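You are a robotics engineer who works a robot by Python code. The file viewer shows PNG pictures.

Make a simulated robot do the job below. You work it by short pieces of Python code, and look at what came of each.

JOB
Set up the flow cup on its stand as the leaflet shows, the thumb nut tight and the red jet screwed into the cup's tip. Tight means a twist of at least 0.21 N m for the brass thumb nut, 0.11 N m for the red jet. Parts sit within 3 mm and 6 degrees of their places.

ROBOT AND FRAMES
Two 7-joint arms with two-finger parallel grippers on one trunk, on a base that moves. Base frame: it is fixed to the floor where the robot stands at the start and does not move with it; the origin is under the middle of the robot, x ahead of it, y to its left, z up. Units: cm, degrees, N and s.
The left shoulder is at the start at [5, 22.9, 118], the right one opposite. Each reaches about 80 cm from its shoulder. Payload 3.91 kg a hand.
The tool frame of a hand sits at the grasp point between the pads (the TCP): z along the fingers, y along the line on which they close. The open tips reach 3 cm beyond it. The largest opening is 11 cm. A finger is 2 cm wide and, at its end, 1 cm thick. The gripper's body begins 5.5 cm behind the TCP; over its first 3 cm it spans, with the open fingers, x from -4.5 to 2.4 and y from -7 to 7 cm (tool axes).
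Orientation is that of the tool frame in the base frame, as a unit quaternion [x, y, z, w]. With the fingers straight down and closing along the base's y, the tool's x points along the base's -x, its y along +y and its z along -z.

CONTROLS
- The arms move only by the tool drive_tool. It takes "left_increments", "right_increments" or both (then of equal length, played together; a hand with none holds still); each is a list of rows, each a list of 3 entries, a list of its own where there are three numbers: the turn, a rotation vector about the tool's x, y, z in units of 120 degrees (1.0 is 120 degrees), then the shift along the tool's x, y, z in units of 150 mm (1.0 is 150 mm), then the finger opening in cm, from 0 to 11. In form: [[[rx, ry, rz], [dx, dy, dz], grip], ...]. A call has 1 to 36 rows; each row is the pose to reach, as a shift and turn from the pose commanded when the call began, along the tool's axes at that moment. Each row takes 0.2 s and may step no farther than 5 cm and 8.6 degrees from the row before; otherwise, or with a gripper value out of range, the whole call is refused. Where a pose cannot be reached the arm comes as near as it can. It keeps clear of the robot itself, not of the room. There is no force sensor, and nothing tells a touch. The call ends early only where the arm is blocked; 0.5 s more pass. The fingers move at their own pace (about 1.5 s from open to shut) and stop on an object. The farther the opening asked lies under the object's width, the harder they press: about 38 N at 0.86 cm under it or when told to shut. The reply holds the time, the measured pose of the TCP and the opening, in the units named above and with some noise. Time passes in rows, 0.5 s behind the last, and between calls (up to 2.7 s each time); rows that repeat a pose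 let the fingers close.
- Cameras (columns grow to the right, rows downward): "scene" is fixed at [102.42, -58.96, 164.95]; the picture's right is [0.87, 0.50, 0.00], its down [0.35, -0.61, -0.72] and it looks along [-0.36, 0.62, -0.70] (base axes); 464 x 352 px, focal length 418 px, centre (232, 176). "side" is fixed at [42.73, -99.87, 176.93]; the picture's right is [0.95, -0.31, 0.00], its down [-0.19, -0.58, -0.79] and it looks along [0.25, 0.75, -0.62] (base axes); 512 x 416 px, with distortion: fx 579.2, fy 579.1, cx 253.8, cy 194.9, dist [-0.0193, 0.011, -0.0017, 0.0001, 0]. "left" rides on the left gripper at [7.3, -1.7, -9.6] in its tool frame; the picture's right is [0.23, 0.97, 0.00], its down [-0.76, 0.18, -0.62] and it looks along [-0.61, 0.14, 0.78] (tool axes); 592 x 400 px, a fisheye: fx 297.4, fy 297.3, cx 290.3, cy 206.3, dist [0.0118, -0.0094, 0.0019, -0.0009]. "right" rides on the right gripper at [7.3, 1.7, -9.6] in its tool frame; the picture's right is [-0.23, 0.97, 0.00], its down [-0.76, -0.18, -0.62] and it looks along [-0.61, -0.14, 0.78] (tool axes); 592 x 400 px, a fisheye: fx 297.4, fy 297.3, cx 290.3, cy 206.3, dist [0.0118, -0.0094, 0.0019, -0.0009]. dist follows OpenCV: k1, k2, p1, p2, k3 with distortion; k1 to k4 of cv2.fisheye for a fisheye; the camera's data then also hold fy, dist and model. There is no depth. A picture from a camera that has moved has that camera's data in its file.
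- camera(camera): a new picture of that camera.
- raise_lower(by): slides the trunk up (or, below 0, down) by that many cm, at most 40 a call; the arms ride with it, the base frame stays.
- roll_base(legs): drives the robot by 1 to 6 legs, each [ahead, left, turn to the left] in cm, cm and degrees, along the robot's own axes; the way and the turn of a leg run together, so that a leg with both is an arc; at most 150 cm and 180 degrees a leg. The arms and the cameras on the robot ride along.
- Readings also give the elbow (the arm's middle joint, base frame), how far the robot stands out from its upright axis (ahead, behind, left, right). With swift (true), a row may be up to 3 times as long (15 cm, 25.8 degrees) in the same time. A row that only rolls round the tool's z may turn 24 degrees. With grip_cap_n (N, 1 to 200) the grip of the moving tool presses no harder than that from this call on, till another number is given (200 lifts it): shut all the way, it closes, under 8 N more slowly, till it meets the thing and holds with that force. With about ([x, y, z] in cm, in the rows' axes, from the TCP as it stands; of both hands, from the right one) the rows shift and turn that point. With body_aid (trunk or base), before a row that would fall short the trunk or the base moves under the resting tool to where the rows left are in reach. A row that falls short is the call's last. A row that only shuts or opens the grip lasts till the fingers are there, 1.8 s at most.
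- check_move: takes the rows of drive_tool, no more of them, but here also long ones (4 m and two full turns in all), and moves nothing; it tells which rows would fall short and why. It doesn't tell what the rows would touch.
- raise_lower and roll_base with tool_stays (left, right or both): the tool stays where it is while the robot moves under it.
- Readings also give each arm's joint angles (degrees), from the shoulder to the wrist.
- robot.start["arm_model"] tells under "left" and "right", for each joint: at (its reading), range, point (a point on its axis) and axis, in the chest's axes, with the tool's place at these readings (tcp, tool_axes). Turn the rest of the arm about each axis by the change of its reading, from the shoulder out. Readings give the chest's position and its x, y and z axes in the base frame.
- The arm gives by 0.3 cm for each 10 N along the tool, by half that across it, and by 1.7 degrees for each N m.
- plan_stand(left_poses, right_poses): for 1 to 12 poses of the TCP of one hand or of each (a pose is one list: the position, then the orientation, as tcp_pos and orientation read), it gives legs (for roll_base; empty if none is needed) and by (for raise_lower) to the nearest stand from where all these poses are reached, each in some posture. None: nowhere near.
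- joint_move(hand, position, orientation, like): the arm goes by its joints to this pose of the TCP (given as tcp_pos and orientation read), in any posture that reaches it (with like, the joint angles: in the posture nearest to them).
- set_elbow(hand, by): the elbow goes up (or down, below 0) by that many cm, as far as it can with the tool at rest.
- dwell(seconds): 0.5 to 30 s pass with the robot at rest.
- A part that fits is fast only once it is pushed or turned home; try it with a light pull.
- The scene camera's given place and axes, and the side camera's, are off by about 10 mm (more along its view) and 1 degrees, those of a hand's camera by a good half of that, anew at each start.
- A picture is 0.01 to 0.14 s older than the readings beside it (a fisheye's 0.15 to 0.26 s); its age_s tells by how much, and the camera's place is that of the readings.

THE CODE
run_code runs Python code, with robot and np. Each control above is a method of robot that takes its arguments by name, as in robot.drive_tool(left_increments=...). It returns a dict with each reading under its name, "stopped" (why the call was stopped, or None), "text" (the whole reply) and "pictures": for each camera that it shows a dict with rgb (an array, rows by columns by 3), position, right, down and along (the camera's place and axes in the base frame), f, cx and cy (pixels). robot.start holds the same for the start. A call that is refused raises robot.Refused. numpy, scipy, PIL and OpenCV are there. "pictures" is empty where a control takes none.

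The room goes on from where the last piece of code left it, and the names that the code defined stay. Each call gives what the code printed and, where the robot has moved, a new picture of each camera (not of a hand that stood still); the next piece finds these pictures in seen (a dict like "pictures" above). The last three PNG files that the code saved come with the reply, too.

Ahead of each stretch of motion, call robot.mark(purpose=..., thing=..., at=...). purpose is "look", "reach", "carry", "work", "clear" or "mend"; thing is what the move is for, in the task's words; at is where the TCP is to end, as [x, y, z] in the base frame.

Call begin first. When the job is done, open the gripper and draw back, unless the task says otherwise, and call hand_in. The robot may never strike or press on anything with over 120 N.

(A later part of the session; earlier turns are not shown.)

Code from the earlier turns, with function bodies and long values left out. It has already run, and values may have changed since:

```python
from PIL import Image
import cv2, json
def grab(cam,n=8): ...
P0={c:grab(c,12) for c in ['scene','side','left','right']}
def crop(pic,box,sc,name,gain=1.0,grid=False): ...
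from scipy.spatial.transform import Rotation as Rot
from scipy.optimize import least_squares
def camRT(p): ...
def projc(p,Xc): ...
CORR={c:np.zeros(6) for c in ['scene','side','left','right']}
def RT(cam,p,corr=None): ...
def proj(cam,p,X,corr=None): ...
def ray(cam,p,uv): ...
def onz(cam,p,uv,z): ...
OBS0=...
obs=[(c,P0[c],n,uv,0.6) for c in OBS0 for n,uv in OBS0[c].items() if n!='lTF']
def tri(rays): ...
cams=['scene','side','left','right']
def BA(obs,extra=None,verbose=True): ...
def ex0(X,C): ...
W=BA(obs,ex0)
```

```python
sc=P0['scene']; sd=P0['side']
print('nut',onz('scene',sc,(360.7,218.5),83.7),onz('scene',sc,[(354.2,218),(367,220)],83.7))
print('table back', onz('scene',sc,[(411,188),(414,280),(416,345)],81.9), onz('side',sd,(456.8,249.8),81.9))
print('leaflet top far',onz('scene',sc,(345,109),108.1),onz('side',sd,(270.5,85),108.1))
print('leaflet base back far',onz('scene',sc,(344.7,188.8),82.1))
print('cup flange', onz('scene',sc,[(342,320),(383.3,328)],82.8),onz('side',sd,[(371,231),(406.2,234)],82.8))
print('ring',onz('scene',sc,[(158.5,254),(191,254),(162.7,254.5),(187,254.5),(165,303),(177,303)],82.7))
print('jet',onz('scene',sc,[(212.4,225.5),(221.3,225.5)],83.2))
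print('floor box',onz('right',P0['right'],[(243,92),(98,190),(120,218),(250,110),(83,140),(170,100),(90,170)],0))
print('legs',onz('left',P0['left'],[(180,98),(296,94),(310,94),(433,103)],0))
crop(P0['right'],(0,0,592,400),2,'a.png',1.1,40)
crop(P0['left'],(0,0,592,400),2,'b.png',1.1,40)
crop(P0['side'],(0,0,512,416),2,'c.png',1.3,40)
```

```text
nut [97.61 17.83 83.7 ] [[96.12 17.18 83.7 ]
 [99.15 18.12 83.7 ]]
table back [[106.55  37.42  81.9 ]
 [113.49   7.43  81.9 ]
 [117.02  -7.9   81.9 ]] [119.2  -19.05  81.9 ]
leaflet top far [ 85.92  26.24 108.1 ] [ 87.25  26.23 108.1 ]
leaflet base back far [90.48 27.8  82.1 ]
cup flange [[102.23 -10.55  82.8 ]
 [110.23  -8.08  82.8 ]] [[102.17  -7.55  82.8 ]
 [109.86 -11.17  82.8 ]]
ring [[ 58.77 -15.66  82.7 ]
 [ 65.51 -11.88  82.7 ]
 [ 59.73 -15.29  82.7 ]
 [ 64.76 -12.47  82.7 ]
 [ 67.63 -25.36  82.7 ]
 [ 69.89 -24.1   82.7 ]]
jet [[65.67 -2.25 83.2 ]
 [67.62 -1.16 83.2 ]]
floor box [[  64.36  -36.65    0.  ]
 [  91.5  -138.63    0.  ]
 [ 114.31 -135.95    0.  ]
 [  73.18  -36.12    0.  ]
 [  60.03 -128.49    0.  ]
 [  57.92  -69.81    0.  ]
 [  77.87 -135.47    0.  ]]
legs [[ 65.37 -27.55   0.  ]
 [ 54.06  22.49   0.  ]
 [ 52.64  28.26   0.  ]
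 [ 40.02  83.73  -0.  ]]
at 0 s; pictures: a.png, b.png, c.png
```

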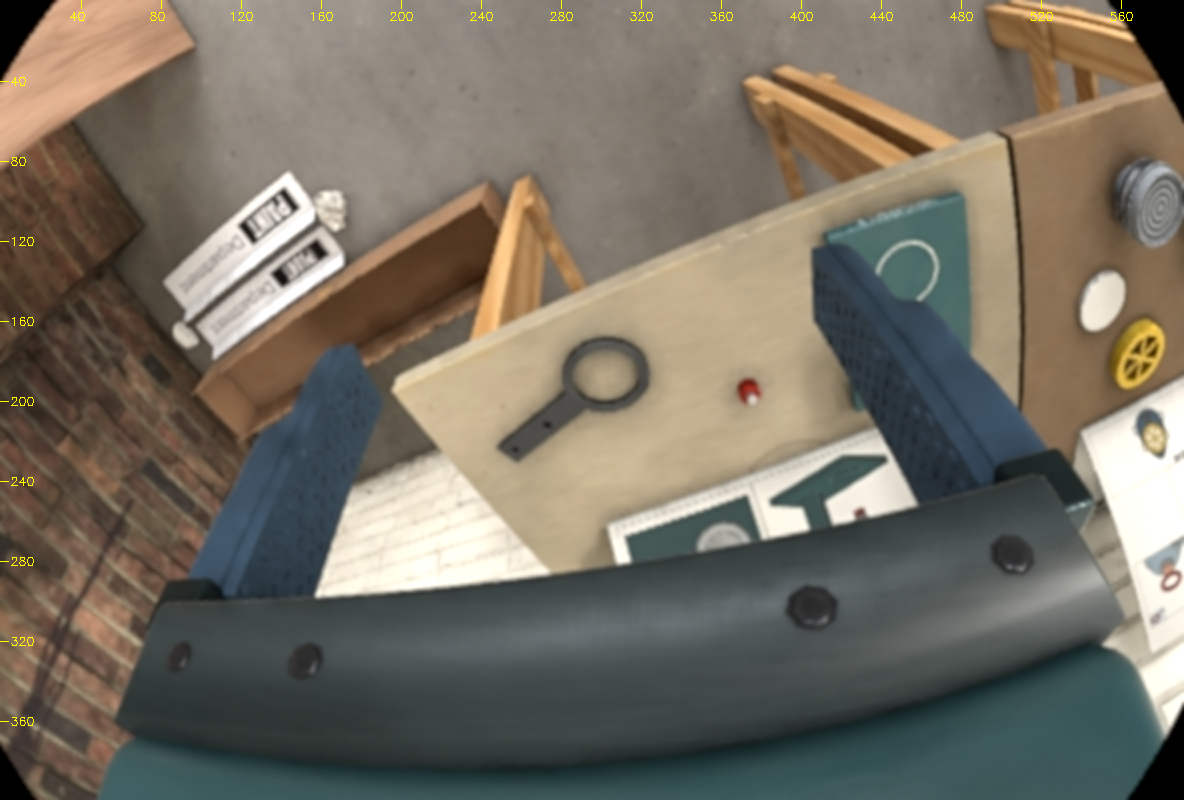

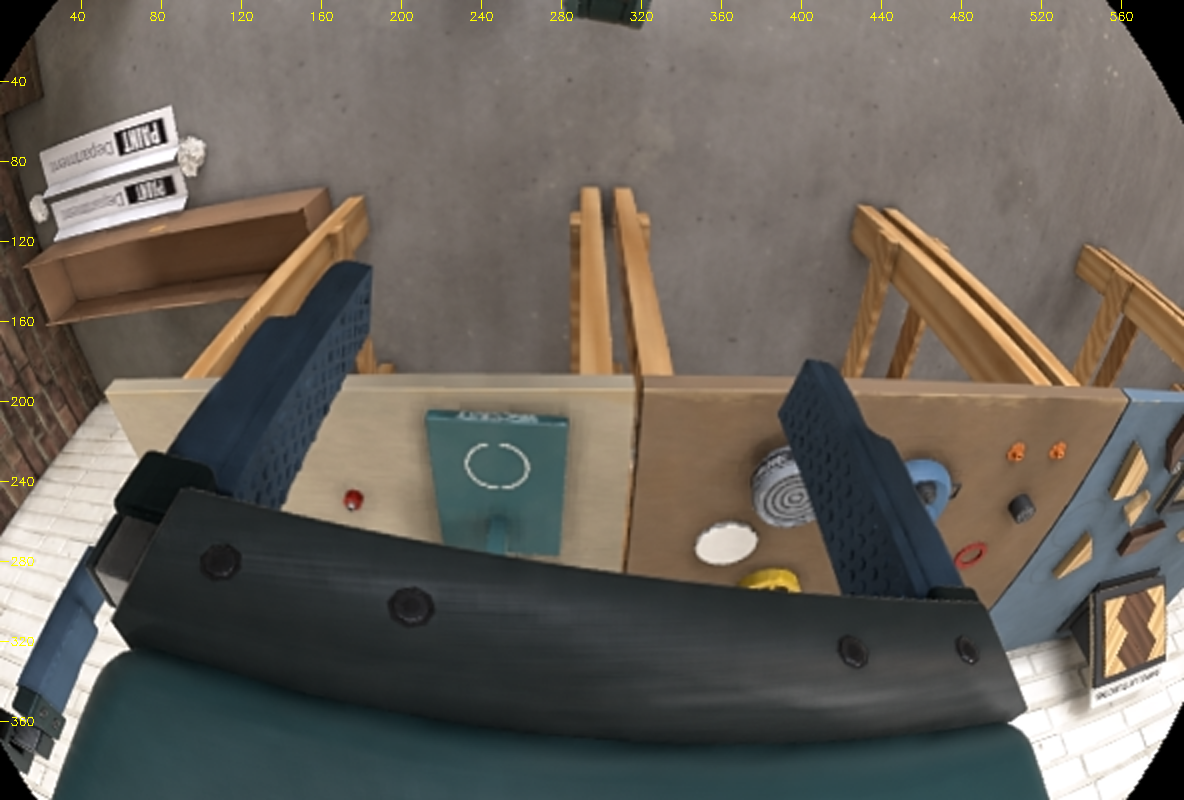

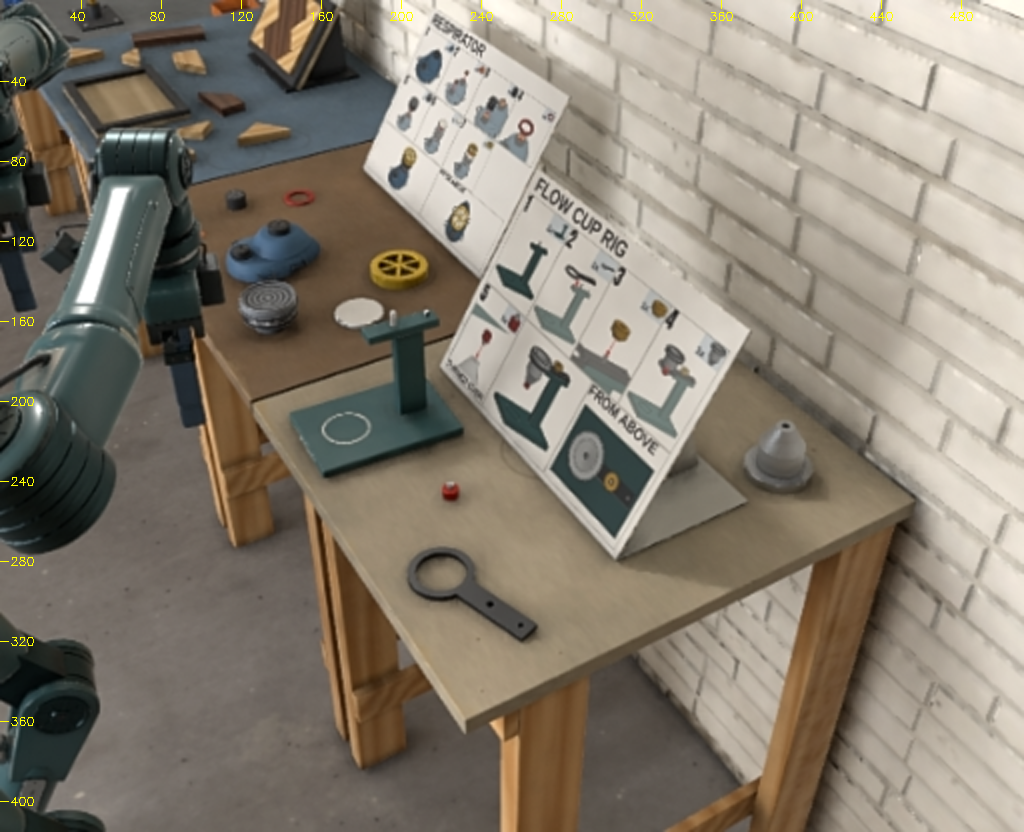

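```python
AM=robot.start['arm_model']
def rodr(a,t):
    a=np.asarray(a,float); a=a/np.linalg.norm(a); K=np.array([[0,-a[2],a[1]],[a[2],0,-a[0]],[-a[1],a[0],0]])
    return np.eye(3)+np.sin(t)*K+(1-np.cos(t))*K@K
def fk(h,q):
    m=AM[h]; R=np.eye(3); t=np.zeros(3); pts=[]; ax=[]
    for i in range(7):
        p=np.array(m['point'][i]); a=np.array(m['axis'][i])
        pts.append(R@p+t); ax.append(R@a)
        Ri=rodr(a,np.radians(q[i]-m['at'][i])); t=R@(p-Ri@p)+t; R=R@Ri
    return np.array(pts),np.array(ax),R@np.array(m['tcp'])+t,R@np.array(m['tool_axes']).T
for h in ['left','right']:
    pts,ax,tc,Rt=fk(h,AM[h]['at']); print(h,np.linalg.norm(np.diff(pts,axis=0),axis=1))
    pts,ax,tc,Rt=fk(h,np.zeros(7)); print(pts,ax,tc,Rt,sep='\n')
def overlay(cam,pic,box,sc,name,segs,gain=1.4):
    crop(pic,box,sc,name,gain,20); im=np.array(Image.open(name))
    for s_,col in segs:
        uv=(proj(cam,pic,np.array(s_,float))-np.array(box[:2])+0.5)*sc
        if len(uv)==1: cv2.circle(im,tuple(int(a) for a in uv[0]),2,col,-1)
        else: cv2.polylines(im,[np.round(uv*16).astype(np.int32)],False,col,1,cv2.LINE_AA,4)
    Image.fromarray(im).save(name)
def circ(c,r,n=(0,0,1),k=48):
    n=np.array(n,float);n/=np.linalg.norm(n);a=np.cross(n,[1,0,0] if abs(n[0])<.9 else [0,1,0]);a/=np.linalg.norm(a);b=np.cross(n,a)
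    t=np.linspace(0,2*np.pi,k+1); return np.array(c)+r*(np.outer(np.cos(t),a)+np.outer(np.sin(t),b))
ch=np.array(robot.start['chest position'])
def skel(cam,pic):
    segs=[]
    for h in ['left','right']:
        pts,ax,tc,Rt=fk(h,AM[h]['at']); L=np.vstack([pts,tc])+ch; segs.append((L,(255,0,0)))
        for i in (3,4,5,6): segs.append((circ(L[i],4,L[i]-pic['position']),(255,255,0)))
    return segs
segs=skel('scene',sc)+[(circ((0,0,z),15),(0,255,255)) for z in (0,60,80,100)]+[([(0,0,0),(0,0,120)],(0,255,0))]
overlay('scene',sc,(0,0,160,340),3.5,'a.png',segs,1.6)
overlay('side',sd,(0,0,140,300),4,'b.png',skel('side',sd),1.6)
```

```text
left [ 6.44  9.3  21.8   9.8  20.4   5.5 ]
[[  5.    16.46   0.  ]
 [  5.    22.9    0.  ]
 [  5.    22.9   -9.3 ]
 [  7.    22.9  -31.  ]
 [  5.01  22.89 -40.6 ]
 [  5.01  22.88 -61.  ]
 [  5.01  22.88 -66.5 ]]
[[ 0. -1.  0.]
 [ 1.  0. -0.]
 [-0.  0.  1.]
 [-0. -1.  0.]
 [-0.  0.  1.]
 [ 0. -1.  0.]
 [ 0.  0.  1.]]
[  5.01  22.87 -80.  ]
[[-1. -0. -0.]
 [-0.  1. -0.]
 [ 0. -0. -1.]]
right [ 6.44  9.3  21.79  9.8  20.4   5.5 ]
[[  5.   -16.46   0.  ]
 [  5.   -22.9    0.  ]
 [  5.   -22.9   -9.3 ]
 [  7.   -22.9  -31.  ]
 [  5.   -22.9  -40.6 ]
 [  5.   -22.9  -61.  ]
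 [  5.   -22.9  -66.5 ]]
[[ 0. -1.  0.]
 [-1.  0.  0.]
 [ 0.  0. -1.]
 [-0. -1. -0.]
 [ 0.  0. -1.]
 [-0. -1. -0.]
 [ 0.  0. -1.]]
[  5.01 -22.9  -80.  ]
[[-1.  0.  0.]
 [ 0.  1.  0.]
 [-0.  0. -1.]]
at 0 s; pictures: a.png, b.png
```

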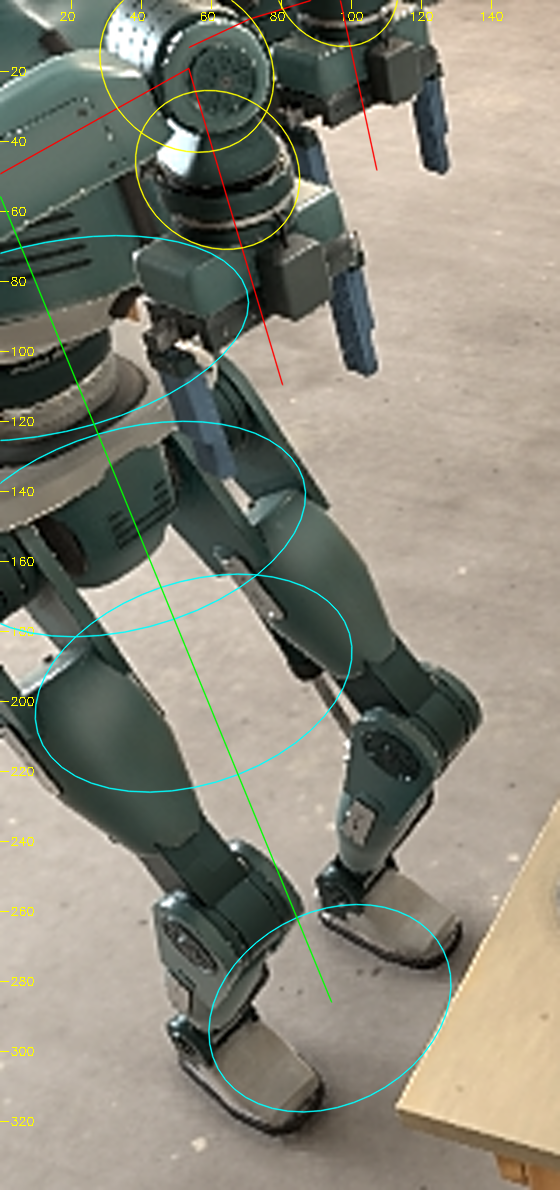

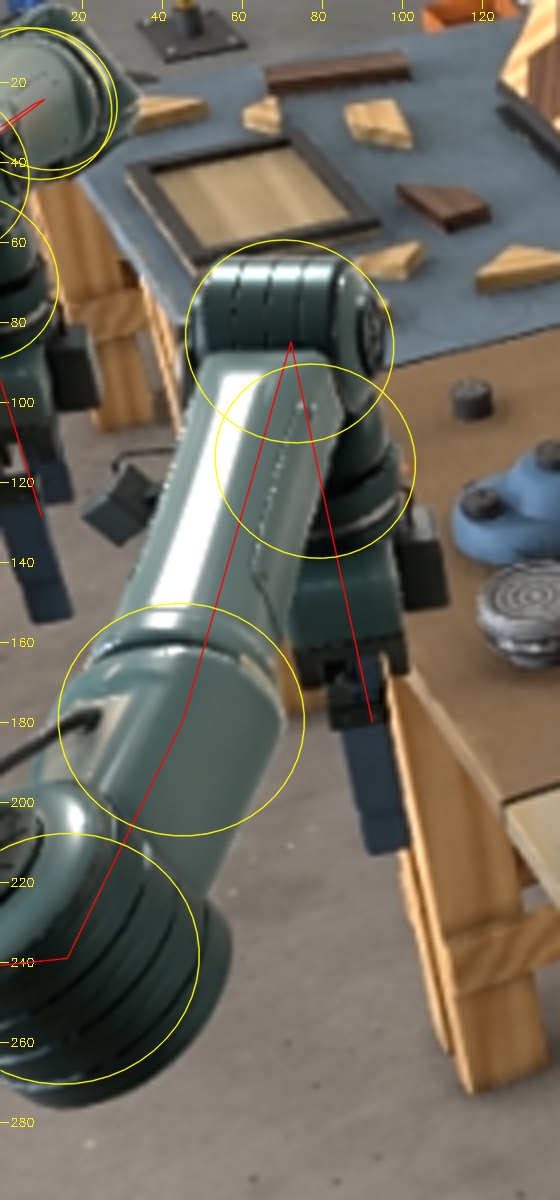

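```python
aT=np.radians(12.92); TU=np.array([np.cos(aT),np.sin(aT),0]); TV=np.array([-np.sin(aT),np.cos(aT),0]); TO=np.array([59.49,-32.9,0]); RTb=np.array([TU,TV,[0,0,1]]).T
toT=lambda X:(np.array(X,float)-TO)@RTb
frT=lambda U:np.array(U,float)@RTb.T+TO
for n in W: print(n,toT(W[n]))
print('nut',toT(onz('scene',sc,(360.7,218.5),83.7)))
print('nb top near',toT(tri([ray('scene',sc,(415.5,87)),ray('side',sd,(284,48.5))])))
print('nb base',toT(onz('scene',sc,[(403.5,161),(346,151.5)],82.1)))
print('nb bottom',toT(onz('side',sd,[(182,84),(236,135)],82.4)))
def ony(cam,p,uv,y):
    t,d=ray(cam,p,uv); return np.squeeze(t+d*((y-t[1])/d[:,1])[:,None])
print('right leg',ony('scene',sc,[(28,184),(42,195),(52,215),(62,238),(86,258),(92,312),(10,150)],-13))
print('left leg',ony('scene',sc,[(68,104),(92,142),(103,160),(112,187),(137,203),(131,264)],13))
print('pelvis',ony('scene',sc,[(49,125),(49,150),(42,108),(30,90)],0))
print('feet',onz('scene',sc,[(92,314),(78,323),(50,300),(131,266),(120,276),(91,258)],0.5))
print('strut',toT(onz('scene',sc,[(327,291.5),(281,280),(338,210)],82.2)),toT(onz('side',sd,[(348.5,231),(333,238)],82.2)))
crop(sc,(320,0,464,200),5,'a.png',1.1,10)
crop(sd,(170,0,330,190),5,'b.png',1.2,10)
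```

```text
bFL [ 2.9  51.88 83.33]
bFR [21.48 50.71 83.3 ]
bNL [ 2.17 39.15 83.34]
bNR [20.75 37.95 83.32]
circ [ 7.81 45.3  83.34]
cup [50.89 12.81 88.89]
h1 [ 9.24 11.2  82.79]
h2 [10.55  7.03 82.81]
jet [13.92 29.02 83.9 ]
lB [24.84 10.11 82.48]
lBB [44.19 10.31 81.83]
lBF [24.65 51.73 82.72]
lT [ 40.26  10.36 108.1 ]
pin [19.57 44.5  97.67]
ring [ 6.92 18.09 82.68]
stud [15.23 44.76 99.04]
tFF [ 0.   57.85 81.92]
tNF [-0.   -0.   81.92]
nut [48.5  40.92 83.7 ]
nb top near [ 55.58  68.43 107.63]
nb base [[59.6  69.04 82.1 ]
 [42.71 68.61 82.1 ]]
nb bottom [[ 40.57 109.88  82.4 ]
 [ 40.56  70.97  82.4 ]]
right leg [[ 10.65 -13.    80.44]
 [ 15.3  -13.    78.28]
 [ 15.88 -13.    69.95]
 [ 15.76 -13.    58.82]
 [ 24.35 -13.    53.98]
 [ 13.7  -13.     9.9 ]
 [  9.62 -13.    92.68]]
left leg [[ 3.71 13.   90.06]
 [ 9.83 13.   77.15]
 [12.77 13.   70.47]
 [13.57 13.   57.86]
 [24.36 13.   55.12]
 [12.2  13.    8.94]]
pelvis [[ 10.27  -0.    92.72]
 [  5.64   0.    81.5 ]
 [  9.93   0.    98.41]
 [  7.57   0.   103.43]]
feet [[  8.95 -10.9    0.5 ]
 [  6.69 -16.77   0.5 ]
 [-11.45 -14.83   0.5 ]
 [  8.02  16.03   0.5 ]
 [  7.09   9.35   0.5 ]
 [-11.25  10.34   0.5 ]]
strut [[42.89 18.48 82.2 ]
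 [32.49 18.49 82.2 ]
 [42.78 43.64 82.2 ]] [[42.99 18.5  82.2 ]
 [38.16 18.39 82.2 ]]
at 0 s; pictures: a.png, b.png
```

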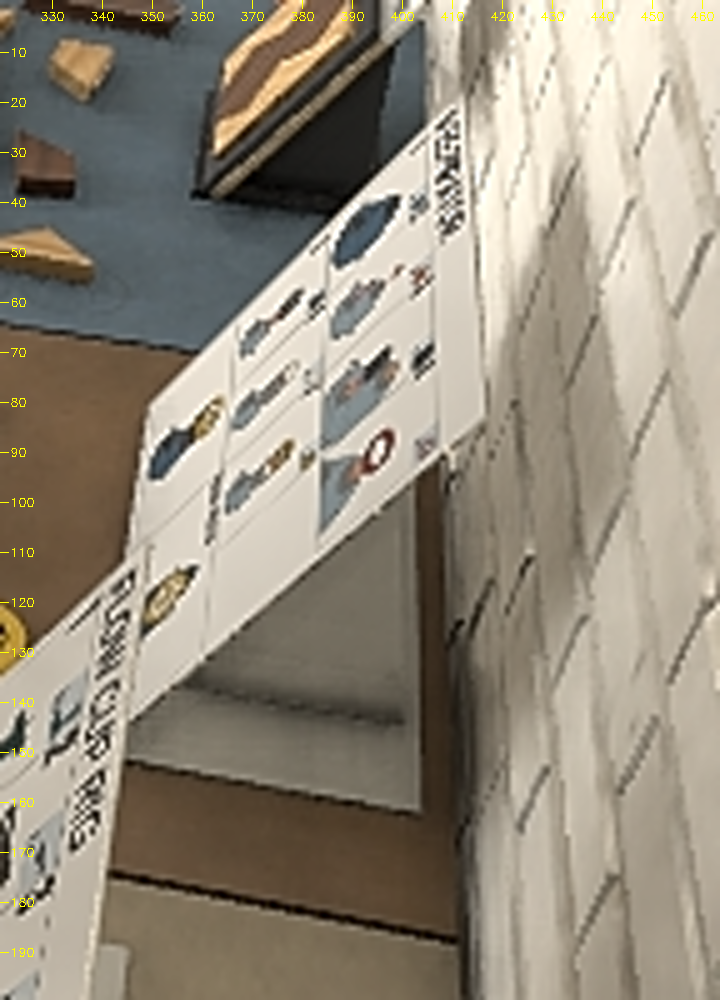

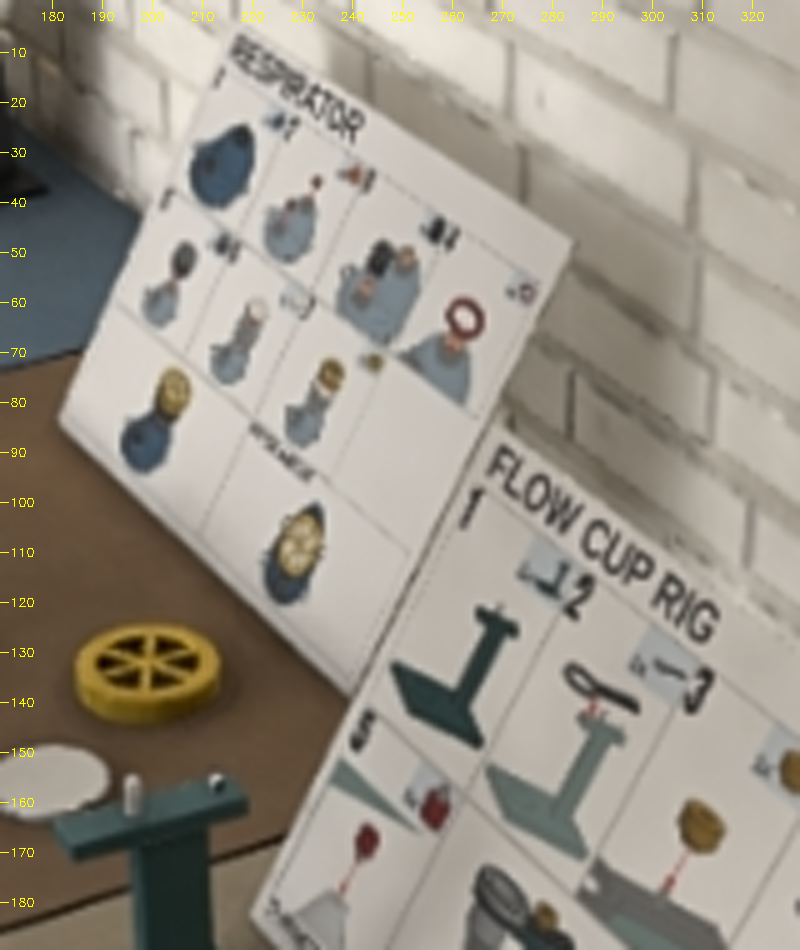

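```python
from scipy.optimize import minimize
def hand_spheres(h,op=6):
    S=[]
    for sg in (-1,1):
        for z in (2.2,0,-2,-4): S.append((0,sg*(op/2+0.7),z,1.0))
    for y in (-5.5,-2,2,5.5):
        for x in (-1.0,0.9):
            for z in (-7,-10.5): S.append((x,y,z,1.6))
    for y in (-2,2):
        for z in (-7.3,-10.5): S.append((-3,y,z,1.7))
    for z in (-13.5,-16.3): S.append((0,0,z,3.9))
    S.append((8.0,1.8 if h=='right' else -1.8,-10.6,2.8)); S.append((5,1.5 if h=='right' else -1.5,-13.5,1.5))
    return np.array(S)
def arm_spheres(h,q,op=6):
    pts,ax,tc,Rt=fk(h,q); hs=hand_spheres(h,op)
    P=[tc+hs[:,:3]@Rt.T]; r=[hs[:,3]]
    P.append(pts[5]+np.outer([-1,1],ax[5])); r.append([3.6,3.6])
    t=np.linspace(0.08,1,9); P.append(pts[5]+np.outer(t,pts[4]-pts[5])); r.append(3.5+0.5*t)
    t=np.linspace(0.3,1,3); P.append(pts[4]+np.outer(t,pts[3]-pts[4])); r.append([4.3,4.8,5.5])
    t=np.linspace(0.2,1,5); P.append(pts[3]+np.outer(t,pts[1]-pts[3])); r.append([5.2]*5)
    return np.vstack(P),np.concatenate(r),tc,Rt,pts
def drect(P,o,e1,e2):
    o,e1,e2=map(np.array,(o,e1,e2)); d=P-o
    a=np.clip(d@e1/(e1@e1),0,1); b=np.clip(d@e2/(e2@e2),0,1)
    return np.linalg.norm(d-np.outer(a,e1)-np.outer(b,e2),axis=1)
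def dbox(P,lo,hi): return np.linalg.norm(np.maximum(0,np.maximum(np.array(lo)-P,P-np.array(hi))),axis=1)
def obst(U,r):
    return dict(leaf=drect(U,(24.8,10.2,82.5),(0,41.6,0),(15.5,0,25.7))-0.2-r,
      strut=drect(U,(43,18.4,82),(0,25.3,0),(-6.5,0,19.5))-0.2-r,
      nb=drect(U,(40.3,68.4,82.4),(0,41.6,0),(15.5,0,25.5))-0.2-r,
      wall=61.6-U[:,0]-r,
      stand=np.minimum(dbox(U,(11,43,82),(21,46.5,100)),dbox(U,(4,41.4,96),(12,49.2,99)))-r)
def Rz(d): return Rot.from_euler('z',d,degrees=True).as_matrix()
def body_front(phi):
    # extent toward the table (u) at table height, robot turned phi from facing the table
    c,s=np.cos(np.radians(phi)),abs(np.sin(np.radians(phi)))
    return max(4*c+12*s+8.5, 11.0)
def solve(h,tgt,tiltmax,gap,seed,zc=128.2,phimax=60,tip=2.2):
    rng=np.random.default_rng(seed); rg=np.array(AM[h]['range'])
    def st(x):
        q=x[:7]*57.3; phi=x[8]*57.3; c=np.array([-gap-body_front(phi),x[7]*30,zc]); R=Rz(phi)
        P,r,tc,Rt,pts=arm_spheres(h,q); return c+P@R.T,r,c+R@tc,R@Rt,c,c+pts@R.T
    def ineq(x):
        U,r,tc,Rt,c,_=st(x); o=obst(U,r)
        return np.r_[np.concatenate([v[8:] for v in o.values()])-x[9],(-Rt[2,2]-np.cos(np.radians(tiltmax)))*100]
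    def eq(x):
        U,r,tc,Rt,c,_=st(x); return np.r_[tc+tip*Rt[:,2]-tgt,Rt[2,1]*20]
    x0=np.r_[np.radians([rng.uniform(60,130),rng.uniform(20,80),rng.uniform(-140,-60),40,rng.uniform(-60,60),50,rng.uniform(-150,150)]),rng.uniform(0.5,2.5),(-1 if h=='left' else 1)*0.6,0]
    b=[(np.radians(a+6),np.radians(c-6)) for a,c in rg]; b[3]=(np.radians(16),2.4); b+= [(-1,4),(-np.radians(phimax),np.radians(phimax)),(-10,10)]
    so=minimize(lambda x:-x[9]*0.2,x0,bounds=b,constraints=[dict(type='ineq',fun=ineq),dict(type='eq',fun=eq)],method='SLSQP',options=dict(maxiter=80))
    U,r,tc,Rt,c,pts=st(so.x)
    ok=np.abs(eq(so.x)).max()<0.05 and ineq(so.x).min()>-0.05
    return ok,so.x[9],so.x[:7]*57.3,c,so.x[8]*57.3,Rt,pts,{k:round(v[8:].min(),1) for k,v in obst(U,r).items()}
import time
t0=time.time()
for h in ['left','right']:
  for tilt in (1,20):
    out=[solve(h,np.array([48.5,40.9,83.0]),tilt,4,s) for s in range(4)]
    out=[o for o in out if o[0]]; out.sort(key=lambda o:-o[1])
    for o in out[:2]: print(h,tilt,round(o[1],2),o[2].round(),o[3],round(o[4]),'z',o[5][:,2],'x',o[5][:,0],'elb',o[6][3],o[7])
print(time.time()-t0)
```

```text
left 1 -0.23 [  80.   67. -141.   50.  -44.   46.   26.] [-24.89  38.78 128.2 ] -60 z [-0.02 -0.   -1.  ] x [ 1.    0.02 -0.02] elb [ 28.12  48.99 124.39] {'leaf': np.float64(-0.2), 'strut': np.float64(3.9), 'nb': np.float64(20.2), 'wall': np.float64(2.1), 'stand': np.float64(19.6)}
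left 1 -0.23 [  80.   67. -141.   50.  -44.   46.   26.] [-24.89  38.78 128.2 ] -60 z [-0.02 -0.   -1.  ] x [ 1.    0.02 -0.02] elb [ 28.12  48.99 124.39] {'leaf': np.float64(-0.2), 'strut': np.float64(3.9), 'nb': np.float64(20.2), 'wall': np.float64(2.1), 'stand': np.float64(19.6)}
left 20 -2.65 [-12.  74. -15.  45. -90.  45.  28.] [-23.98   4.39 128.2 ] -47 z [ 0.24  0.1  -0.97] x [0.89 0.37 0.26] elb [ 17.6   36.8  118.72] {'leaf': np.float64(-2.7), 'strut': np.float64(0.9), 'nb': np.float64(21.2), 'wall': np.float64(6.9), 'stand': np.float64(11.2)}
left 20 -2.71 [  81.   24. -141.   44.  -36.   30.  -31.] [-18.61  23.14 128.2 ] -10 z [ 0.27 -0.21 -0.94] x [ 0.74 -0.58  0.34] elb [ 20.22  51.07 121.94] {'leaf': np.float64(-2.7), 'strut': np.float64(0.1), 'nb': np.float64(18.1), 'wall': np.float64(6.7), 'stand': np.float64(13.4)}
right 1 -0.24 [  80.   68. -141.   50.  -44.   46. -145.] [-24.89  43.67 128.2 ] 60 z [-0.02  0.   -1.  ] x [-0.98  0.19  0.02] elb [ 28.07  33.   124.46] {'leaf': np.float64(-0.2), 'strut': np.float64(-0.2), 'nb': np.float64(20.2), 'wall': np.float64(7.9), 'stand': np.float64(17.4)}
right 1 -0.27 [  80.   68. -141.   51.  -45.   46.  166.] [-24.89  43.44 128.2 ] 60 z [-0.01 -0.01 -1.  ] x [-0.77 -0.63  0.02] elb [ 28.1   33.03 124.46] {'leaf': np.float64(-0.3), 'strut': np.float64(-0.2), 'nb': np.float64(20.7), 'wall': np.float64(7.1), 'stand': np.float64(18.3)}
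right 20 0.22 [  72.   66. -141.   38.  -29.   56.   10.] [-24.89  47.47 128.2 ] 60 z [-0.13 -0.   -0.99] x [ 0.99  0.   -0.13] elb [ 27.84  37.28 122.57] {'leaf': np.float64(0.2), 'strut': np.float64(5.1), 'nb': np.float64(20.2), 'wall': np.float64(0.7), 'stand': np.float64(18.8)}
right 20 0.19 [  73.   67. -141.   40.  -34.   55.  166.] [-24.89  49.18 128.2 ] 60 z [-0.12 -0.06 -0.99] x [-0.88 -0.45  0.13] elb [ 27.83  38.48 122.87] {'leaf': np.float64(0.2), 'strut': np.float64(0.8), 'nb': np.float64(19.6), 'wall': np.float64(6.4), 'stand': np.float64(18.6)}
35.85882496833801
at 0 s; pictures: none, as the robot has not moved
```

```python
def solve2(h,tgt,tiltmax,gap,v0,phi0,j7,phimax=90,tip=2.2,zc=128.2,xdir=None):
    rg=np.array(AM[h]['range']); memo={}
    def st(x):
        k=x.tobytes()
        if k not in memo:
            q=x[:7]*57.3; phi=x[8]*57.3; c=np.array([-gap-body_front(phi),x[7]*30,zc]); R=Rz(phi)
            P,r,tc,Rt,pts=arm_spheres(h,q); memo[k]=(c+P@R.T,r,c+R@tc,R@Rt,c,c+pts@R.T)
        return memo[k]
    def ineq(x):
        U,r,tc,Rt,c,_=st(x); o=obst(U,r)
        return np.r_[np.concatenate([v[8:] for v in o.values()])-x[9],(-Rt[2,2]-np.cos(np.radians(tiltmax)))*100]
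    def eq(x):
        U,r,tc,Rt,c,_=st(x); return np.r_[tc+tip*Rt[:,2]-tgt,Rt[2,1]*20]
    b=[(np.radians(a+6),np.radians(c-6)) for a,c in rg]; b[3]=(np.radians(16),2.4)
    # start: IK with a hand leaning away from the far edge
    zt=Rz(-80)@np.array([np.sin(np.radians(tiltmax*.8)),0,-np.cos(np.radians(tiltmax*.8))])
    def r0(q):
        x=np.r_[q,v0/30,np.radians(phi0),0]; U,r,tc,Rt,c,pts=st(x)
        return np.r_[eq(x),10*(Rt[:,2]-zt),0.05*(pts[3,2]-130),0.1*(q[6]-np.radians(j7))]
    q0=least_squares(r0,np.radians([80,60,-110,40,-40,50,j7]),bounds=tuple(np.array(b).T),max_nfev=25).x
    b+= [(-1,4),(-np.radians(phimax),np.radians(phimax)),(-10,10)]
    so=minimize(lambda x:-x[9]*0.05,np.r_[q0,v0/30,np.radians(phi0),0],bounds=b,constraints=[dict(type='ineq',fun=ineq),dict(type='eq',fun=eq)],method='SLSQP',options=dict(maxiter=50))
    U,r,tc,Rt,c,pts=st(so.x)
    ok=np.abs(eq(so.x)).max()<0.1 and ineq(so.x).min()>-0.1
    return ok,so.x[9],so.x[:7]*57.3,c,so.x[8]*57.3,Rt,pts,{k:float(round(v[8:].min(),1)) for k,v in obst(U,r).items()}
t0=time.time()
for h,phi0,v0 in [('left',-60,55),('right',60,65)]:
  for tilt in (15,30,45):
    for j7 in (-60,60):
        o=solve2(h,np.array([48.5,40.9,83.0]),tilt,4,v0,phi0,j7)
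        print(h,tilt,o[0],round(o[1],2),o[2].round(),o[3],round(o[4]),'z',o[5][:,2],'x',o[5][:,0],'elb',o[6][3],o[7])
print(time.time()-t0)
```

```text
left 15 True 1.21 [  52.   88. -141.   48.   -5.   46.  -23.] [-24.67  43.43 128.2 ] -87 z [-0.09  0.05 -0.99] x [ 0.89 -0.44 -0.1 ] elb [ 29.39  39.98 125.56] {'leaf': 1.2, 'strut': 4.2, 'nb': 21.0, 'wall': 1.2, 'stand': 21.2}
left 15 True 1.17 [  52.   88. -141.   48.   -8.   46.  143.] [-24.67  42.73 128.2 ] -87 z [-0.09  0.08 -0.99] x [-0.74  0.66  0.12] elb [ 29.38  39.28 125.55] {'leaf': 1.2, 'strut': 1.2, 'nb': 22.2, 'wall': 6.0, 'stand': 18.7}
left 30 True 1.84 [  0.  62.  -1.  36. -75.  56. -76.] [-24.77  68.69 128.2 ] -86 z [-0.04 -0.5  -0.87] x [-0.08 -0.86  0.5 ] elb [ 25.84  65.55 113.55] {'leaf': 1.8, 'strut': 1.8, 'nb': 11.6, 'wall': 5.4, 'stand': 18.1}
left 30 True 1.82 [ -4.  62.   3.  36. -74.  55. 104.] [-24.66  69.34 128.2 ] -88 z [-0.05 -0.5  -0.87] x [ 0.08  0.86 -0.5 ] elb [ 25.88  65.48 113.65] {'leaf': 1.8, 'strut': 1.8, 'nb': 11.3, 'wall': 5.4, 'stand': 18.1}
left 45 True 3.43 [  -9.   63.   -8.   21.  -31.   63. -109.] [-24.59  65.02 128.2 ] -89 z [-0.11 -0.7  -0.71] x [-0.11 -0.7   0.71] elb [ 25.81  61.53 113.57] {'leaf': 3.4, 'strut': 3.4, 'nb': 8.2, 'wall': 4.5, 'stand': 15.3}
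left 45 True 3.37 [-12.  62.  -5.  22. -31.  63.  71.] [-24.56  64.58 128.2 ] -89 z [-0.11 -0.7  -0.71] x [ 0.11  0.7  -0.71] elb [ 25.79  61.41 113.59] {'leaf': 3.4, 'strut': 3.4, 'nb': 8.2, 'wall': 4.6, 'stand': 15.2}
right 15 True 1.21 [  52.   88. -141.   48.   -5.   46.  -24.] [-24.67  38.33 128.2 ] 87 z [-0.09 -0.05 -0.99] x [ 0.89  0.44 -0.1 ] elb [ 29.38  41.8  125.55] {'leaf': 1.2, 'strut': 4.2, 'nb': 19.8, 'wall': 1.2, 'stand': 21.0}
right 15 True 1.21 [  52.   88. -141.   48.   -5.   46.  -24.] [-24.68  38.58 128.2 ] 87 z [-0.09 -0.05 -0.99] x [ 0.89  0.44 -0.1 ] elb [ 29.38  41.89 125.55] {'leaf': 1.2, 'strut': 4.2, 'nb': 19.8, 'wall': 1.2, 'stand': 21.0}
right 30 True 1.21 [  52.   88. -141.   48.   -5.   46.  -24.] [-24.67  38.35 128.2 ] 87 z [-0.09 -0.05 -0.99] x [ 0.89  0.44 -0.1 ] elb [ 29.38  41.8  125.55] {'leaf': 1.2, 'strut': 4.2, 'nb': 19.8, 'wall': 1.2, 'stand': 21.0}
right 30 True 1.21 [  52.   88. -141.   48.   -5.   46.  -24.] [-24.67  38.35 128.2 ] 87 z [-0.09 -0.05 -0.99] x [ 0.89  0.44 -0.1 ] elb [ 29.38  41.8  125.55] {'leaf': 1.2, 'strut': 4.2, 'nb': 19.8, 'wall': 1.2, 'stand': 21.0}
right 45 True 3.3 [  -2.   65. -141.   17.    9.   61.  -70.] [-24.5   58.75 128.2 ] 90 z [-0.1  -0.7  -0.71] x [ 0.1   0.7  -0.71] elb [ 25.93  61.58 113.98] {'leaf': 3.3, 'strut': 3.3, 'nb': 8.2, 'wall': 4.6, 'stand': 15.6}
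right 45 True 3.3 [  -2.   65. -141.   17.    9.   61.  -70.] [-24.5   58.75 128.2 ] 90 z [-0.1  -0.7  -0.71] x [ 0.1   0.7  -0.71] elb [ 25.93  61.58 113.98] {'leaf': 3.3, 'strut': 3.3, 'nb': 8.2, 'wall': 4.6, 'stand': 15.6}
12.813450574874878
at 0 s; pictures: none, as the robot has not moved
```

```python
def toolR(az,pitch,camup=True):
    # az: heading of the fingers (deg, base frame or table frame), pitch: deg below level; camera (+x) on the upper side
    a,p=np.radians([az,pitch]); d=np.array([np.cos(a),np.sin(a),0]); up=np.array([0,0,1.])
    z=d*np.cos(p)-up*np.sin(p); x=d*np.sin(p)+up*np.cos(p)
    if not camup: x=-x
    return np.array([x,np.cross(z,x),z]).T
def ik(h,pos,R,q0,elb=None,we=0.02,it=60):
    q=np.array(q0,float); rg=np.array(AM[h]['range'])
    for i in range(it):
        pts,ax,tc,Rt=fk(h,q)
        e=np.r_[pos-tc,20*Rot.from_matrix(R@Rt.T).as_rotvec()]
        J=np.vstack([np.cross(ax,tc-pts).T,20*ax.T])
        Jp=J.T@np.linalg.inv(J@J.T+0.5*np.eye(6)); dq=Jp@e
        if elb is not None:
            Je=np.zeros((3,7)); Je[:,:3]=np.cross(ax[:3],pts[3]-pts[:3]).T
            n=np.linalg.svd(J)[2][-1]; je=Je@n
            dq+=n*np.clip((je@(elb-pts[3]))/(je@je+20)*0.5,-0.15,0.15)
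        dq*=min(1,0.3/np.abs(dq).max()) if np.abs(dq).max()>0 else 1
        q=np.clip(q+np.degrees(dq),rg[:,0]+1,rg[:,1]-1)
        if np.abs(dq).max()<2e-4: break
    return q,np.linalg.norm(e)
def evalpose(h,c,phi,posT,RT_,q0,elbdir,op=6):
    R=Rz(phi); p=R.T@(posT-c); Rl=R.T@RT_
    S=np.array(AM[h]['point'][1]); Wp=p-19*Rl[:,2]; e=(S+Wp)/2+25*np.array(elbdir)/np.linalg.norm(elbdir)
    q,err=ik(h,p,Rl,q0,e); P,r,tc,Rt,pts=arm_spheres(h,q,op); U=c+P@R.T
    return q,err,{k:float(round(v.min(),1)) for k,v in obst(U,r).items()},c+R@pts[3]
nutT=np.array([48.5,40.9,83.3])
for phi,v0,zc in [(-50,50,118),(-65,55,118),(-65,62,118),(-80,62,118)]:
    c=np.array([-4-body_front(phi),v0,zc])
    for pitch,az in [(45,-90),(38,-90),(38,-80)]:
        Rg=toolR(az,pitch); pos=nutT-2.2*Rg[:,2]
        for ed,q0 in [((0,0,1),[80,60,-140,30,0,60,-90]),((-1,0.3,0.3),[20,60,-50,30,-40,60,-90]),((0,0,-1),[20,60,30,30,-120,60,-90])]:
            q,err,o,el=evalpose('left',c,phi,pos,Rg,q0,ed)
            print(phi,c,pitch,az,q.round(),round(err,1),o,el.round())
```

```text
-50 [-24.26  50.   118.  ] 45 -90 [ 100.   59. -146.   58.   23.   45. -113.] 11.6 {'leaf': 0.9, 'strut': 2.9, 'nb': 12.5, 'wall': 5.5, 'stand': 17.8} [ 27.  65. 119.]
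-50 [-24.26  50.   118.  ] 45 -90 [ 47.  67. -65.  56. -46.  50. -80.] 0.0 {'leaf': 6.2, 'strut': 0.9, 'nb': 7.3, 'wall': 6.0, 'stand': 16.8} [ 25.  71. 109.]
-50 [-24.26  50.   118.  ] 45 -90 [  33.   28.   36.   56. -135.   91.  -81.] 0.0 {'leaf': 1.5, 'strut': 0.9, 'nb': 8.0, 'wall': 6.0, 'stand': 5.2} [19. 59. 96.]
-50 [-24.26  50.   118.  ] 38 -90 [  95.   59. -146.   55.   35.   51. -122.] 10.7 {'leaf': 2.4, 'strut': 2.6, 'nb': 10.5, 'wall': 5.3, 'stand': 17.5} [ 27.  65. 118.]
-50 [-24.26  50.   118.  ] 38 -90 [ 42.  66. -60.  53. -37.  51. -90.] 0.0 {'leaf': 7.7, 'strut': 0.9, 'nb': 5.7, 'wall': 6.0, 'stand': 16.5} [ 24.  71. 108.]
-50 [-24.26  50.   118.  ] 38 -90 [  31.   29.   38.   53. -128.   90.  -84.] 0.0 {'leaf': 2.7, 'strut': 0.9, 'nb': 6.4, 'wall': 6.0, 'stand': 5.7} [18. 60. 96.]
-50 [-24.26  50.   118.  ] 38 -80 [ 102.   64. -146.   67.   38.   36. -124.] 12.3 {'leaf': 1.6, 'strut': 2.1, 'nb': 11.9, 'wall': 6.4, 'stand': 18.1} [ 27.  67. 119.]
-50 [-24.26  50.   118.  ] 38 -80 [ 31.  69. -50.  64. -43.  38. -77.] 0.0 {'leaf': 7.0, 'strut': 1.0, 'nb': 6.7, 'wall': 7.2, 'stand': 17.1} [ 23.  73. 108.]
-50 [-24.26  50.   118.  ] 38 -80 [  26.   24.   40.   64. -130.   85.  -74.] 0.0 {'leaf': 2.5, 'strut': 1.0, 'nb': 6.8, 'wall': 7.2, 'stand': 5.4} [16. 60. 94.]
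-65 [-25.07  55.   118.  ] 45 -90 [ 108.   81. -146.   63.    6.   41. -106.] 10.4 {'leaf': 2.5, 'strut': 3.5, 'nb': 11.0, 'wall': 4.9, 'stand': 17.5} [ 28.  68. 118.]
-65 [-25.07  55.   118.  ] 45 -90 [ -2.  77. -18.  61. -43.  47. -80.] 0.0 {'leaf': 6.4, 'strut': 0.9, 'nb': 7.1, 'wall': 6.0, 'stand': 16.7} [ 26.  71. 110.]
-65 [-25.07  55.   118.  ] 45 -90 [  22.   33.   54.   61. -135.   94.  -80.] 0.0 {'leaf': 1.3, 'strut': 0.9, 'nb': 8.0, 'wall': 6.0, 'stand': 4.7} [19. 58. 95.]
-65 [-25.07  55.   118.  ] 38 -90 [ 101.   80. -146.   60.   25.   46. -120.] 10.0 {'leaf': 3.6, 'strut': 3.0, 'nb': 9.6, 'wall': 4.9, 'stand': 17.4} [ 28.  67. 118.]
-65 [-25.07  55.   118.  ] 38 -90 [ -5.  75. -15.  59. -32.  47. -91.] 0.0 {'leaf': 7.9, 'strut': 0.9, 'nb': 5.5, 'wall': 6.0, 'stand': 16.6} [ 25.  72. 109.]
-65 [-25.07  55.   118.  ] 38 -90 [  20.   33.   56.   58. -128.   92.  -83.] 0.0 {'leaf': 2.5, 'strut': 0.9, 'nb': 6.4, 'wall': 6.0, 'stand': 5.2} [19. 59. 95.]
-65 [-25.07  55.   118.  ] 38 -80 [ 111.   88. -146.   71.   16.   31. -113.] 10.8 {'leaf': 3.6, 'strut': 2.8, 'nb': 10.1, 'wall': 5.7, 'stand': 17.6} [ 27.  71. 117.]
-65 [-25.07  55.   118.  ] 38 -80 [-23.  74.   1.  69. -37.  34. -80.] 0.0 {'leaf': 7.1, 'strut': 1.0, 'nb': 6.7, 'wall': 7.2, 'stand': 16.9} [ 24.  74. 109.]
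-65 [-25.07  55.   118.  ] 38 -80 [  16.   28.   58.   69. -130.   86.  -73.] 0.0 {'leaf': 2.3, 'strut': 1.0, 'nb': 6.8, 'wall': 7.2, 'stand': 4.9} [16. 59. 93.]
-65 [-25.07  62.   118.  ] 45 -90 [ 102.   69. -146.   59.   21.   39. -108.] 11.5 {'leaf': 2.0, 'strut': 2.5, 'nb': 11.7, 'wall': 6.0, 'stand': 20.3} [ 29.  68. 119.]
-65 [-25.07  62.   118.  ] 45 -90 [ 31.  73. -50.  57. -46.  44. -75.] 0.0 {'leaf': 7.0, 'strut': 0.9, 'nb': 6.6, 'wall': 6.0, 'stand': 20.4} [ 27.  74. 110.]
-65 [-25.07  62.   118.  ] 45 -90 [  28.   32.   44.   57. -136.   87.  -75.] 0.0 {'leaf': 3.2, 'strut': 0.9, 'nb': 8.0, 'wall': 6.0, 'stand': 9.3} [19. 62. 96.]
-65 [-25.07  62.   118.  ] 38 -90 [  97.   69. -146.   57.   36.   44. -120.] 10.6 {'leaf': 3.5, 'strut': 2.1, 'nb': 9.9, 'wall': 5.9, 'stand': 20.5} [ 29.  68. 118.]
-65 [-25.07  62.   118.  ] 38 -90 [ 24.  72. -43.  55. -35.  44. -86.] 0.0 {'leaf': 8.7, 'strut': 0.9, 'nb': 4.9, 'wall': 6.0, 'stand': 20.4} [ 27.  74. 109.]
-65 [-25.07  62.   118.  ] 38 -90 [  26.   32.   47.   55. -129.   85.  -79.] 0.0 {'leaf': 4.6, 'strut': 0.9, 'nb': 6.4, 'wall': 6.0, 'stand': 9.9} [19. 63. 96.]
-65 [-25.07  62.   118.  ] 38 -80 [ 105.   74. -146.   68.   38.   29. -121.] 12.0 {'leaf': 2.5, 'strut': 1.7, 'nb': 11.2, 'wall': 6.9, 'stand': 19.0} [ 29.  71. 119.]
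-65 [-25.07  62.   118.  ] 38 -80 [ 10.  74. -30.  66. -43.  30. -71.] 0.0 {'leaf': 7.4, 'strut': 1.0, 'nb': 6.1, 'wall': 7.2, 'stand': 19.0} [ 26.  76. 109.]
-65 [-25.07  62.   118.  ] 38 -80 [  22.   26.   48.   66. -132.   79.  -69.] 0.0 {'leaf': 4.1, 'strut': 1.0, 'nb': 6.8, 'wall': 7.2, 'stand': 9.5} [16. 63. 93.]
-80 [-25.01  62.   118.  ] 45 -90 [ -58.  109.  -30.   63.   63.   52. -132.] 0.0 {'leaf': 1.0, 'strut': 0.9, 'nb': 8.3, 'wall': 6.0, 'stand': 17.4} [ 29.  58. 121.]
-80 [-25.01  62.   118.  ] 45 -90 [ 126.  108. -146.   63.  -37.   43.  -82.] 2.8 {'leaf': 6.2, 'strut': 2.5, 'nb': 7.5, 'wall': 5.2, 'stand': 17.4} [ 27.  72. 112.]
-80 [-25.01  62.   118.  ] 45 -90 [  12.   36.   70.   63. -135.   93.  -78.] 0.0 {'leaf': 1.6, 'strut': 0.9, 'nb': 8.0, 'wall': 6.0, 'stand': 5.3} [19. 59. 95.]
-80 [-25.01  62.   118.  ] 38 -90 [ -65.  105.  -24.   61.   68.   58. -136.] 0.0 {'leaf': 2.4, 'strut': 0.9, 'nb': 6.6, 'wall': 6.0, 'stand': 17.2} [ 29.  59. 120.]
-80 [-25.01  62.   118.  ] 38 -90 [ 127.  109. -146.   61.  -24.   44.  -94.] 5.7 {'leaf': 7.5, 'strut': 3.8, 'nb': 6.1, 'wall': 4.5, 'stand': 17.4} [ 27.  72. 111.]
-80 [-25.01  62.   118.  ] 38 -90 [  10.   36.   73.   61. -128.   92.  -82.] 0.0 {'leaf': 2.8, 'strut': 0.9, 'nb': 6.4, 'wall': 6.0, 'stand': 5.8} [19. 60. 94.]
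-80 [-25.01  62.   118.  ] 38 -80 [ -54.  108.  -34.   71.   80.   51. -142.] 0.0 {'leaf': 2.1, 'strut': 1.0, 'nb': 7.5, 'wall': 7.2, 'stand': 17.5} [ 29.  59. 122.]
-80 [-25.01  62.   118.  ] 38 -80 [ 122.  113. -146.   71.  -30.   31.  -83.] 0.1 {'leaf': 7.2, 'strut': 1.1, 'nb': 6.6, 'wall': 7.2, 'stand': 17.6} [ 26.  74. 111.]
-80 [-25.01  62.   118.  ] 38 -80 [   8.   30.   73.   71. -130.   86.  -72.] 0.0 {'leaf': 2.6, 'strut': 1.0, 'nb': 6.8, 'wall': 7.2, 'stand': 5.6} [16. 60. 92.]
at 0 s; pictures: none, as the robot has not moved
```

```python
r=robot.camera(camera='right'); print(r.keys())
for i in range(4):
    p=robot.camera(camera='right')['pictures']['right']; print(np.round(p['position'],3).tolist(),np.round(p['along'],4).tolist())
ST={'last':robot.start}
CMD={}
def pose_of(r,h): return np.array(r[h+'_tcp_pos'],float),Rot.from_quat(r[h+'_orientation']).as_matrix()
def sync(r,hands=('left','right')):
    for h in hands:
        p,R=pose_of(r,h); g=CMD[h][2] if h in CMD else 11.0; CMD[h]=[p,R,g]
sync(robot.start)
def show(r,hands=('left','right')):
    print('t',r['time'],'stopped',r['stopped'],'chest',r['chest position'],'base',r['robot x, y, heading'])
    for h in hands:
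        p,R=pose_of(r,h)
        print(h,p,'err',p-CMD[h][0],'rot err(tool)',np.degrees(Rot.from_matrix(CMD[h][1].T@R).as_rotvec()),'open',r[h+'_opening'],'q',r[h+'_joint angles'],'elbT',toT(r[h+'_elbow']))
def base_now(r):
    c=np.array(r['chest position']); a=np.array(r['chest axes'])[0]; return c[0],c[1],r['robot x, y, heading'][2]
def leg_to(x,y,hd,r):
    x0,y0,h0=base_now(r); th=np.radians(hd-h0); d=Rz(-h0)[:2,:2]@np.array([x-x0,y-y0])
    s=1 if abs(th)<1e-6 else (th/2)/np.sin(th/2)
    a=s*Rz(-np.degrees(th)/2)[:2,:2]@d
    return [float(a[0]),float(a[1]),float(hd-h0)]
B=frT([-26,50,0]); leg=leg_to(B[0],B[1],12.92-48,robot.start); print(B,leg)
robot.mark(purpose='reach',thing='brass thumb nut',at=[97.6,17.8,85])
r=robot.roll_base(legs=[leg]); print(r['text']); ST['last']=r; sync(r); print(toT(r['chest position']))
```

```text
dict_keys(['stopped', 'text', 'taken', 'pictures'])
[32.94, -9.39, 124.52] [0.6066, -0.1431, -0.7821]
[32.94, -9.39, 124.52] [0.6066, -0.1431, -0.7821]
[32.94, -9.39, 124.52] [0.6066, -0.1431, -0.7821]
[32.94, -9.39, 124.52] [0.6066, -0.1431, -0.7821]
[22.97 10.02  0.  ] [19.073889169129778, 16.830867273486334, -34.98]
time: 2.0
left_tcp_pos: [51.88, 6.34, 113.98]
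left_orientation: [0.308, 0.951, 0.001, -0.001]
left_opening: 11.0
left_joint angles: [105.6, 42.8, -68.5, 135.2, -58.4, 103.2, -81.6]
left_elbow: [70.94, 28.32, 125.17]
right_tcp_pos: [49.25, -22.29, 114.89]
right_orientation: [0.31, 0.951, 0.001, 0.0]
right_opening: 11.02
right_joint angles: [110.0, 34.2, -84.6, 104.9, -69.4, 101.3, -106.3]
right_elbow: [24.69, -38.61, 127.38]
trunk travel left (down, up): [-40.0, 10.3]
robot x, y, heading: [22.87, 10.38, -36.0]
stands out: [44.8, 29.5, 49.4, 44.6]
chest position: [23.32, 10.1, 117.96]
chest axes: [[0.8101, -0.5863, -0.0012], [0.5863, 0.8101, -0.0003], [0.0011, -0.0004, 1.0]]
[-25.64  50.   117.96]
at 2 s; pictures: scene, right, left, side
```

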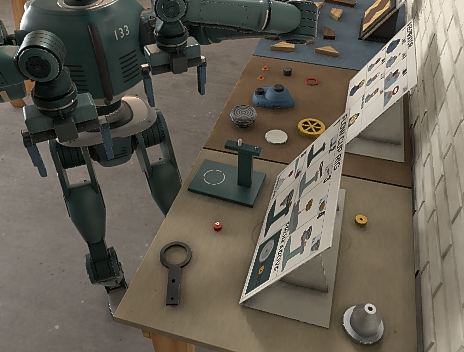

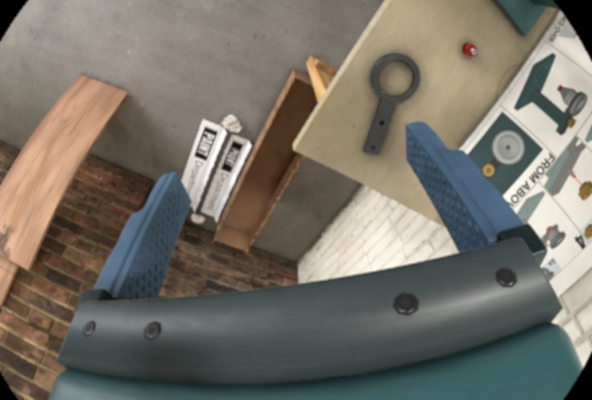

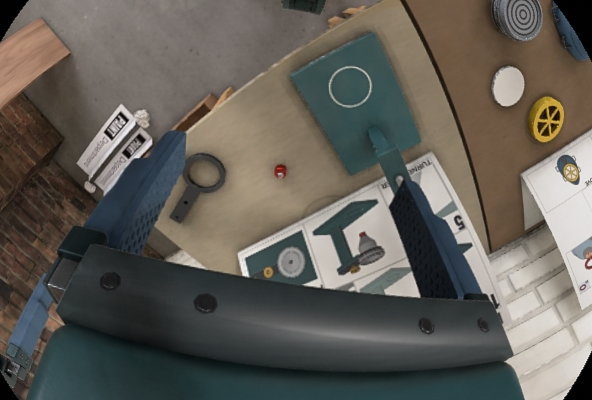

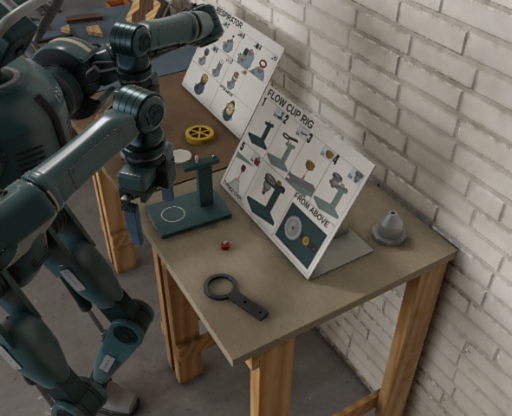

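```python
P1={c:grab(c,6) for c in ['left','right']}
crop(P1['left'],(270,15,450,210),6,'a.png',1.3,10)
crop(P1['left'],(150,140,310,280),6,'b.png',1.3,10)
crop(P1['right'],(280,10,500,170),5,'c.png',1.1,10)
for c in P1:
    print(c,{n:proj(c,P1[c],W[n])[0].round(1).tolist() for n in W})
```

```text
left {'bFL': [372.0, 25.6], 'bFR': [421.4, 135.5], 'bNL': [288.9, 71.0], 'bNR': [350.6, 170.8], 'circ': [349.7, 79.6], 'cup': [318.8, 325.7], 'h1': [185.7, 199.6], 'h2': [176.8, 214.5], 'jet': [280.3, 170.3], 'lB': [238.5, 250.6], 'lBB': [293.9, 292.7], 'lBF': [432.0, 145.9], 'lT': [282.4, 395.0], 'pin': [413.1, 201.8], 'ring': [202.5, 170.7], 'stud': [405.4, 181.7], 'tFF': [394.8, -12.7], 'tNF': [118.9, 193.2]}
right {'bFL': [485.8, -103.7], 'bFR': [557.4, -15.1], 'bNL': [446.6, -56.3], 'bNR': [524.1, 32.2], 'circ': [493.3, -56.5], 'cup': [531.2, 227.8], 'h1': [381.6, 119.0], 'h2': [373.0, 143.7], 'jet': [472.5, 46.0], 'lB': [443.0, 166.8], 'lBB': [495.2, 203.9], 'lBF': [566.1, -5.7], 'lT': [552.5, 298.3], 'pin': [604.9, 17.0], 'ring': [395.2, 74.3], 'stud': [600.0, -7.8], 'tFF': [479.6, -132.9], 'tNF': [293.1, 147.0]}
at 2 s; pictures: a.png, b.png, c.png
```

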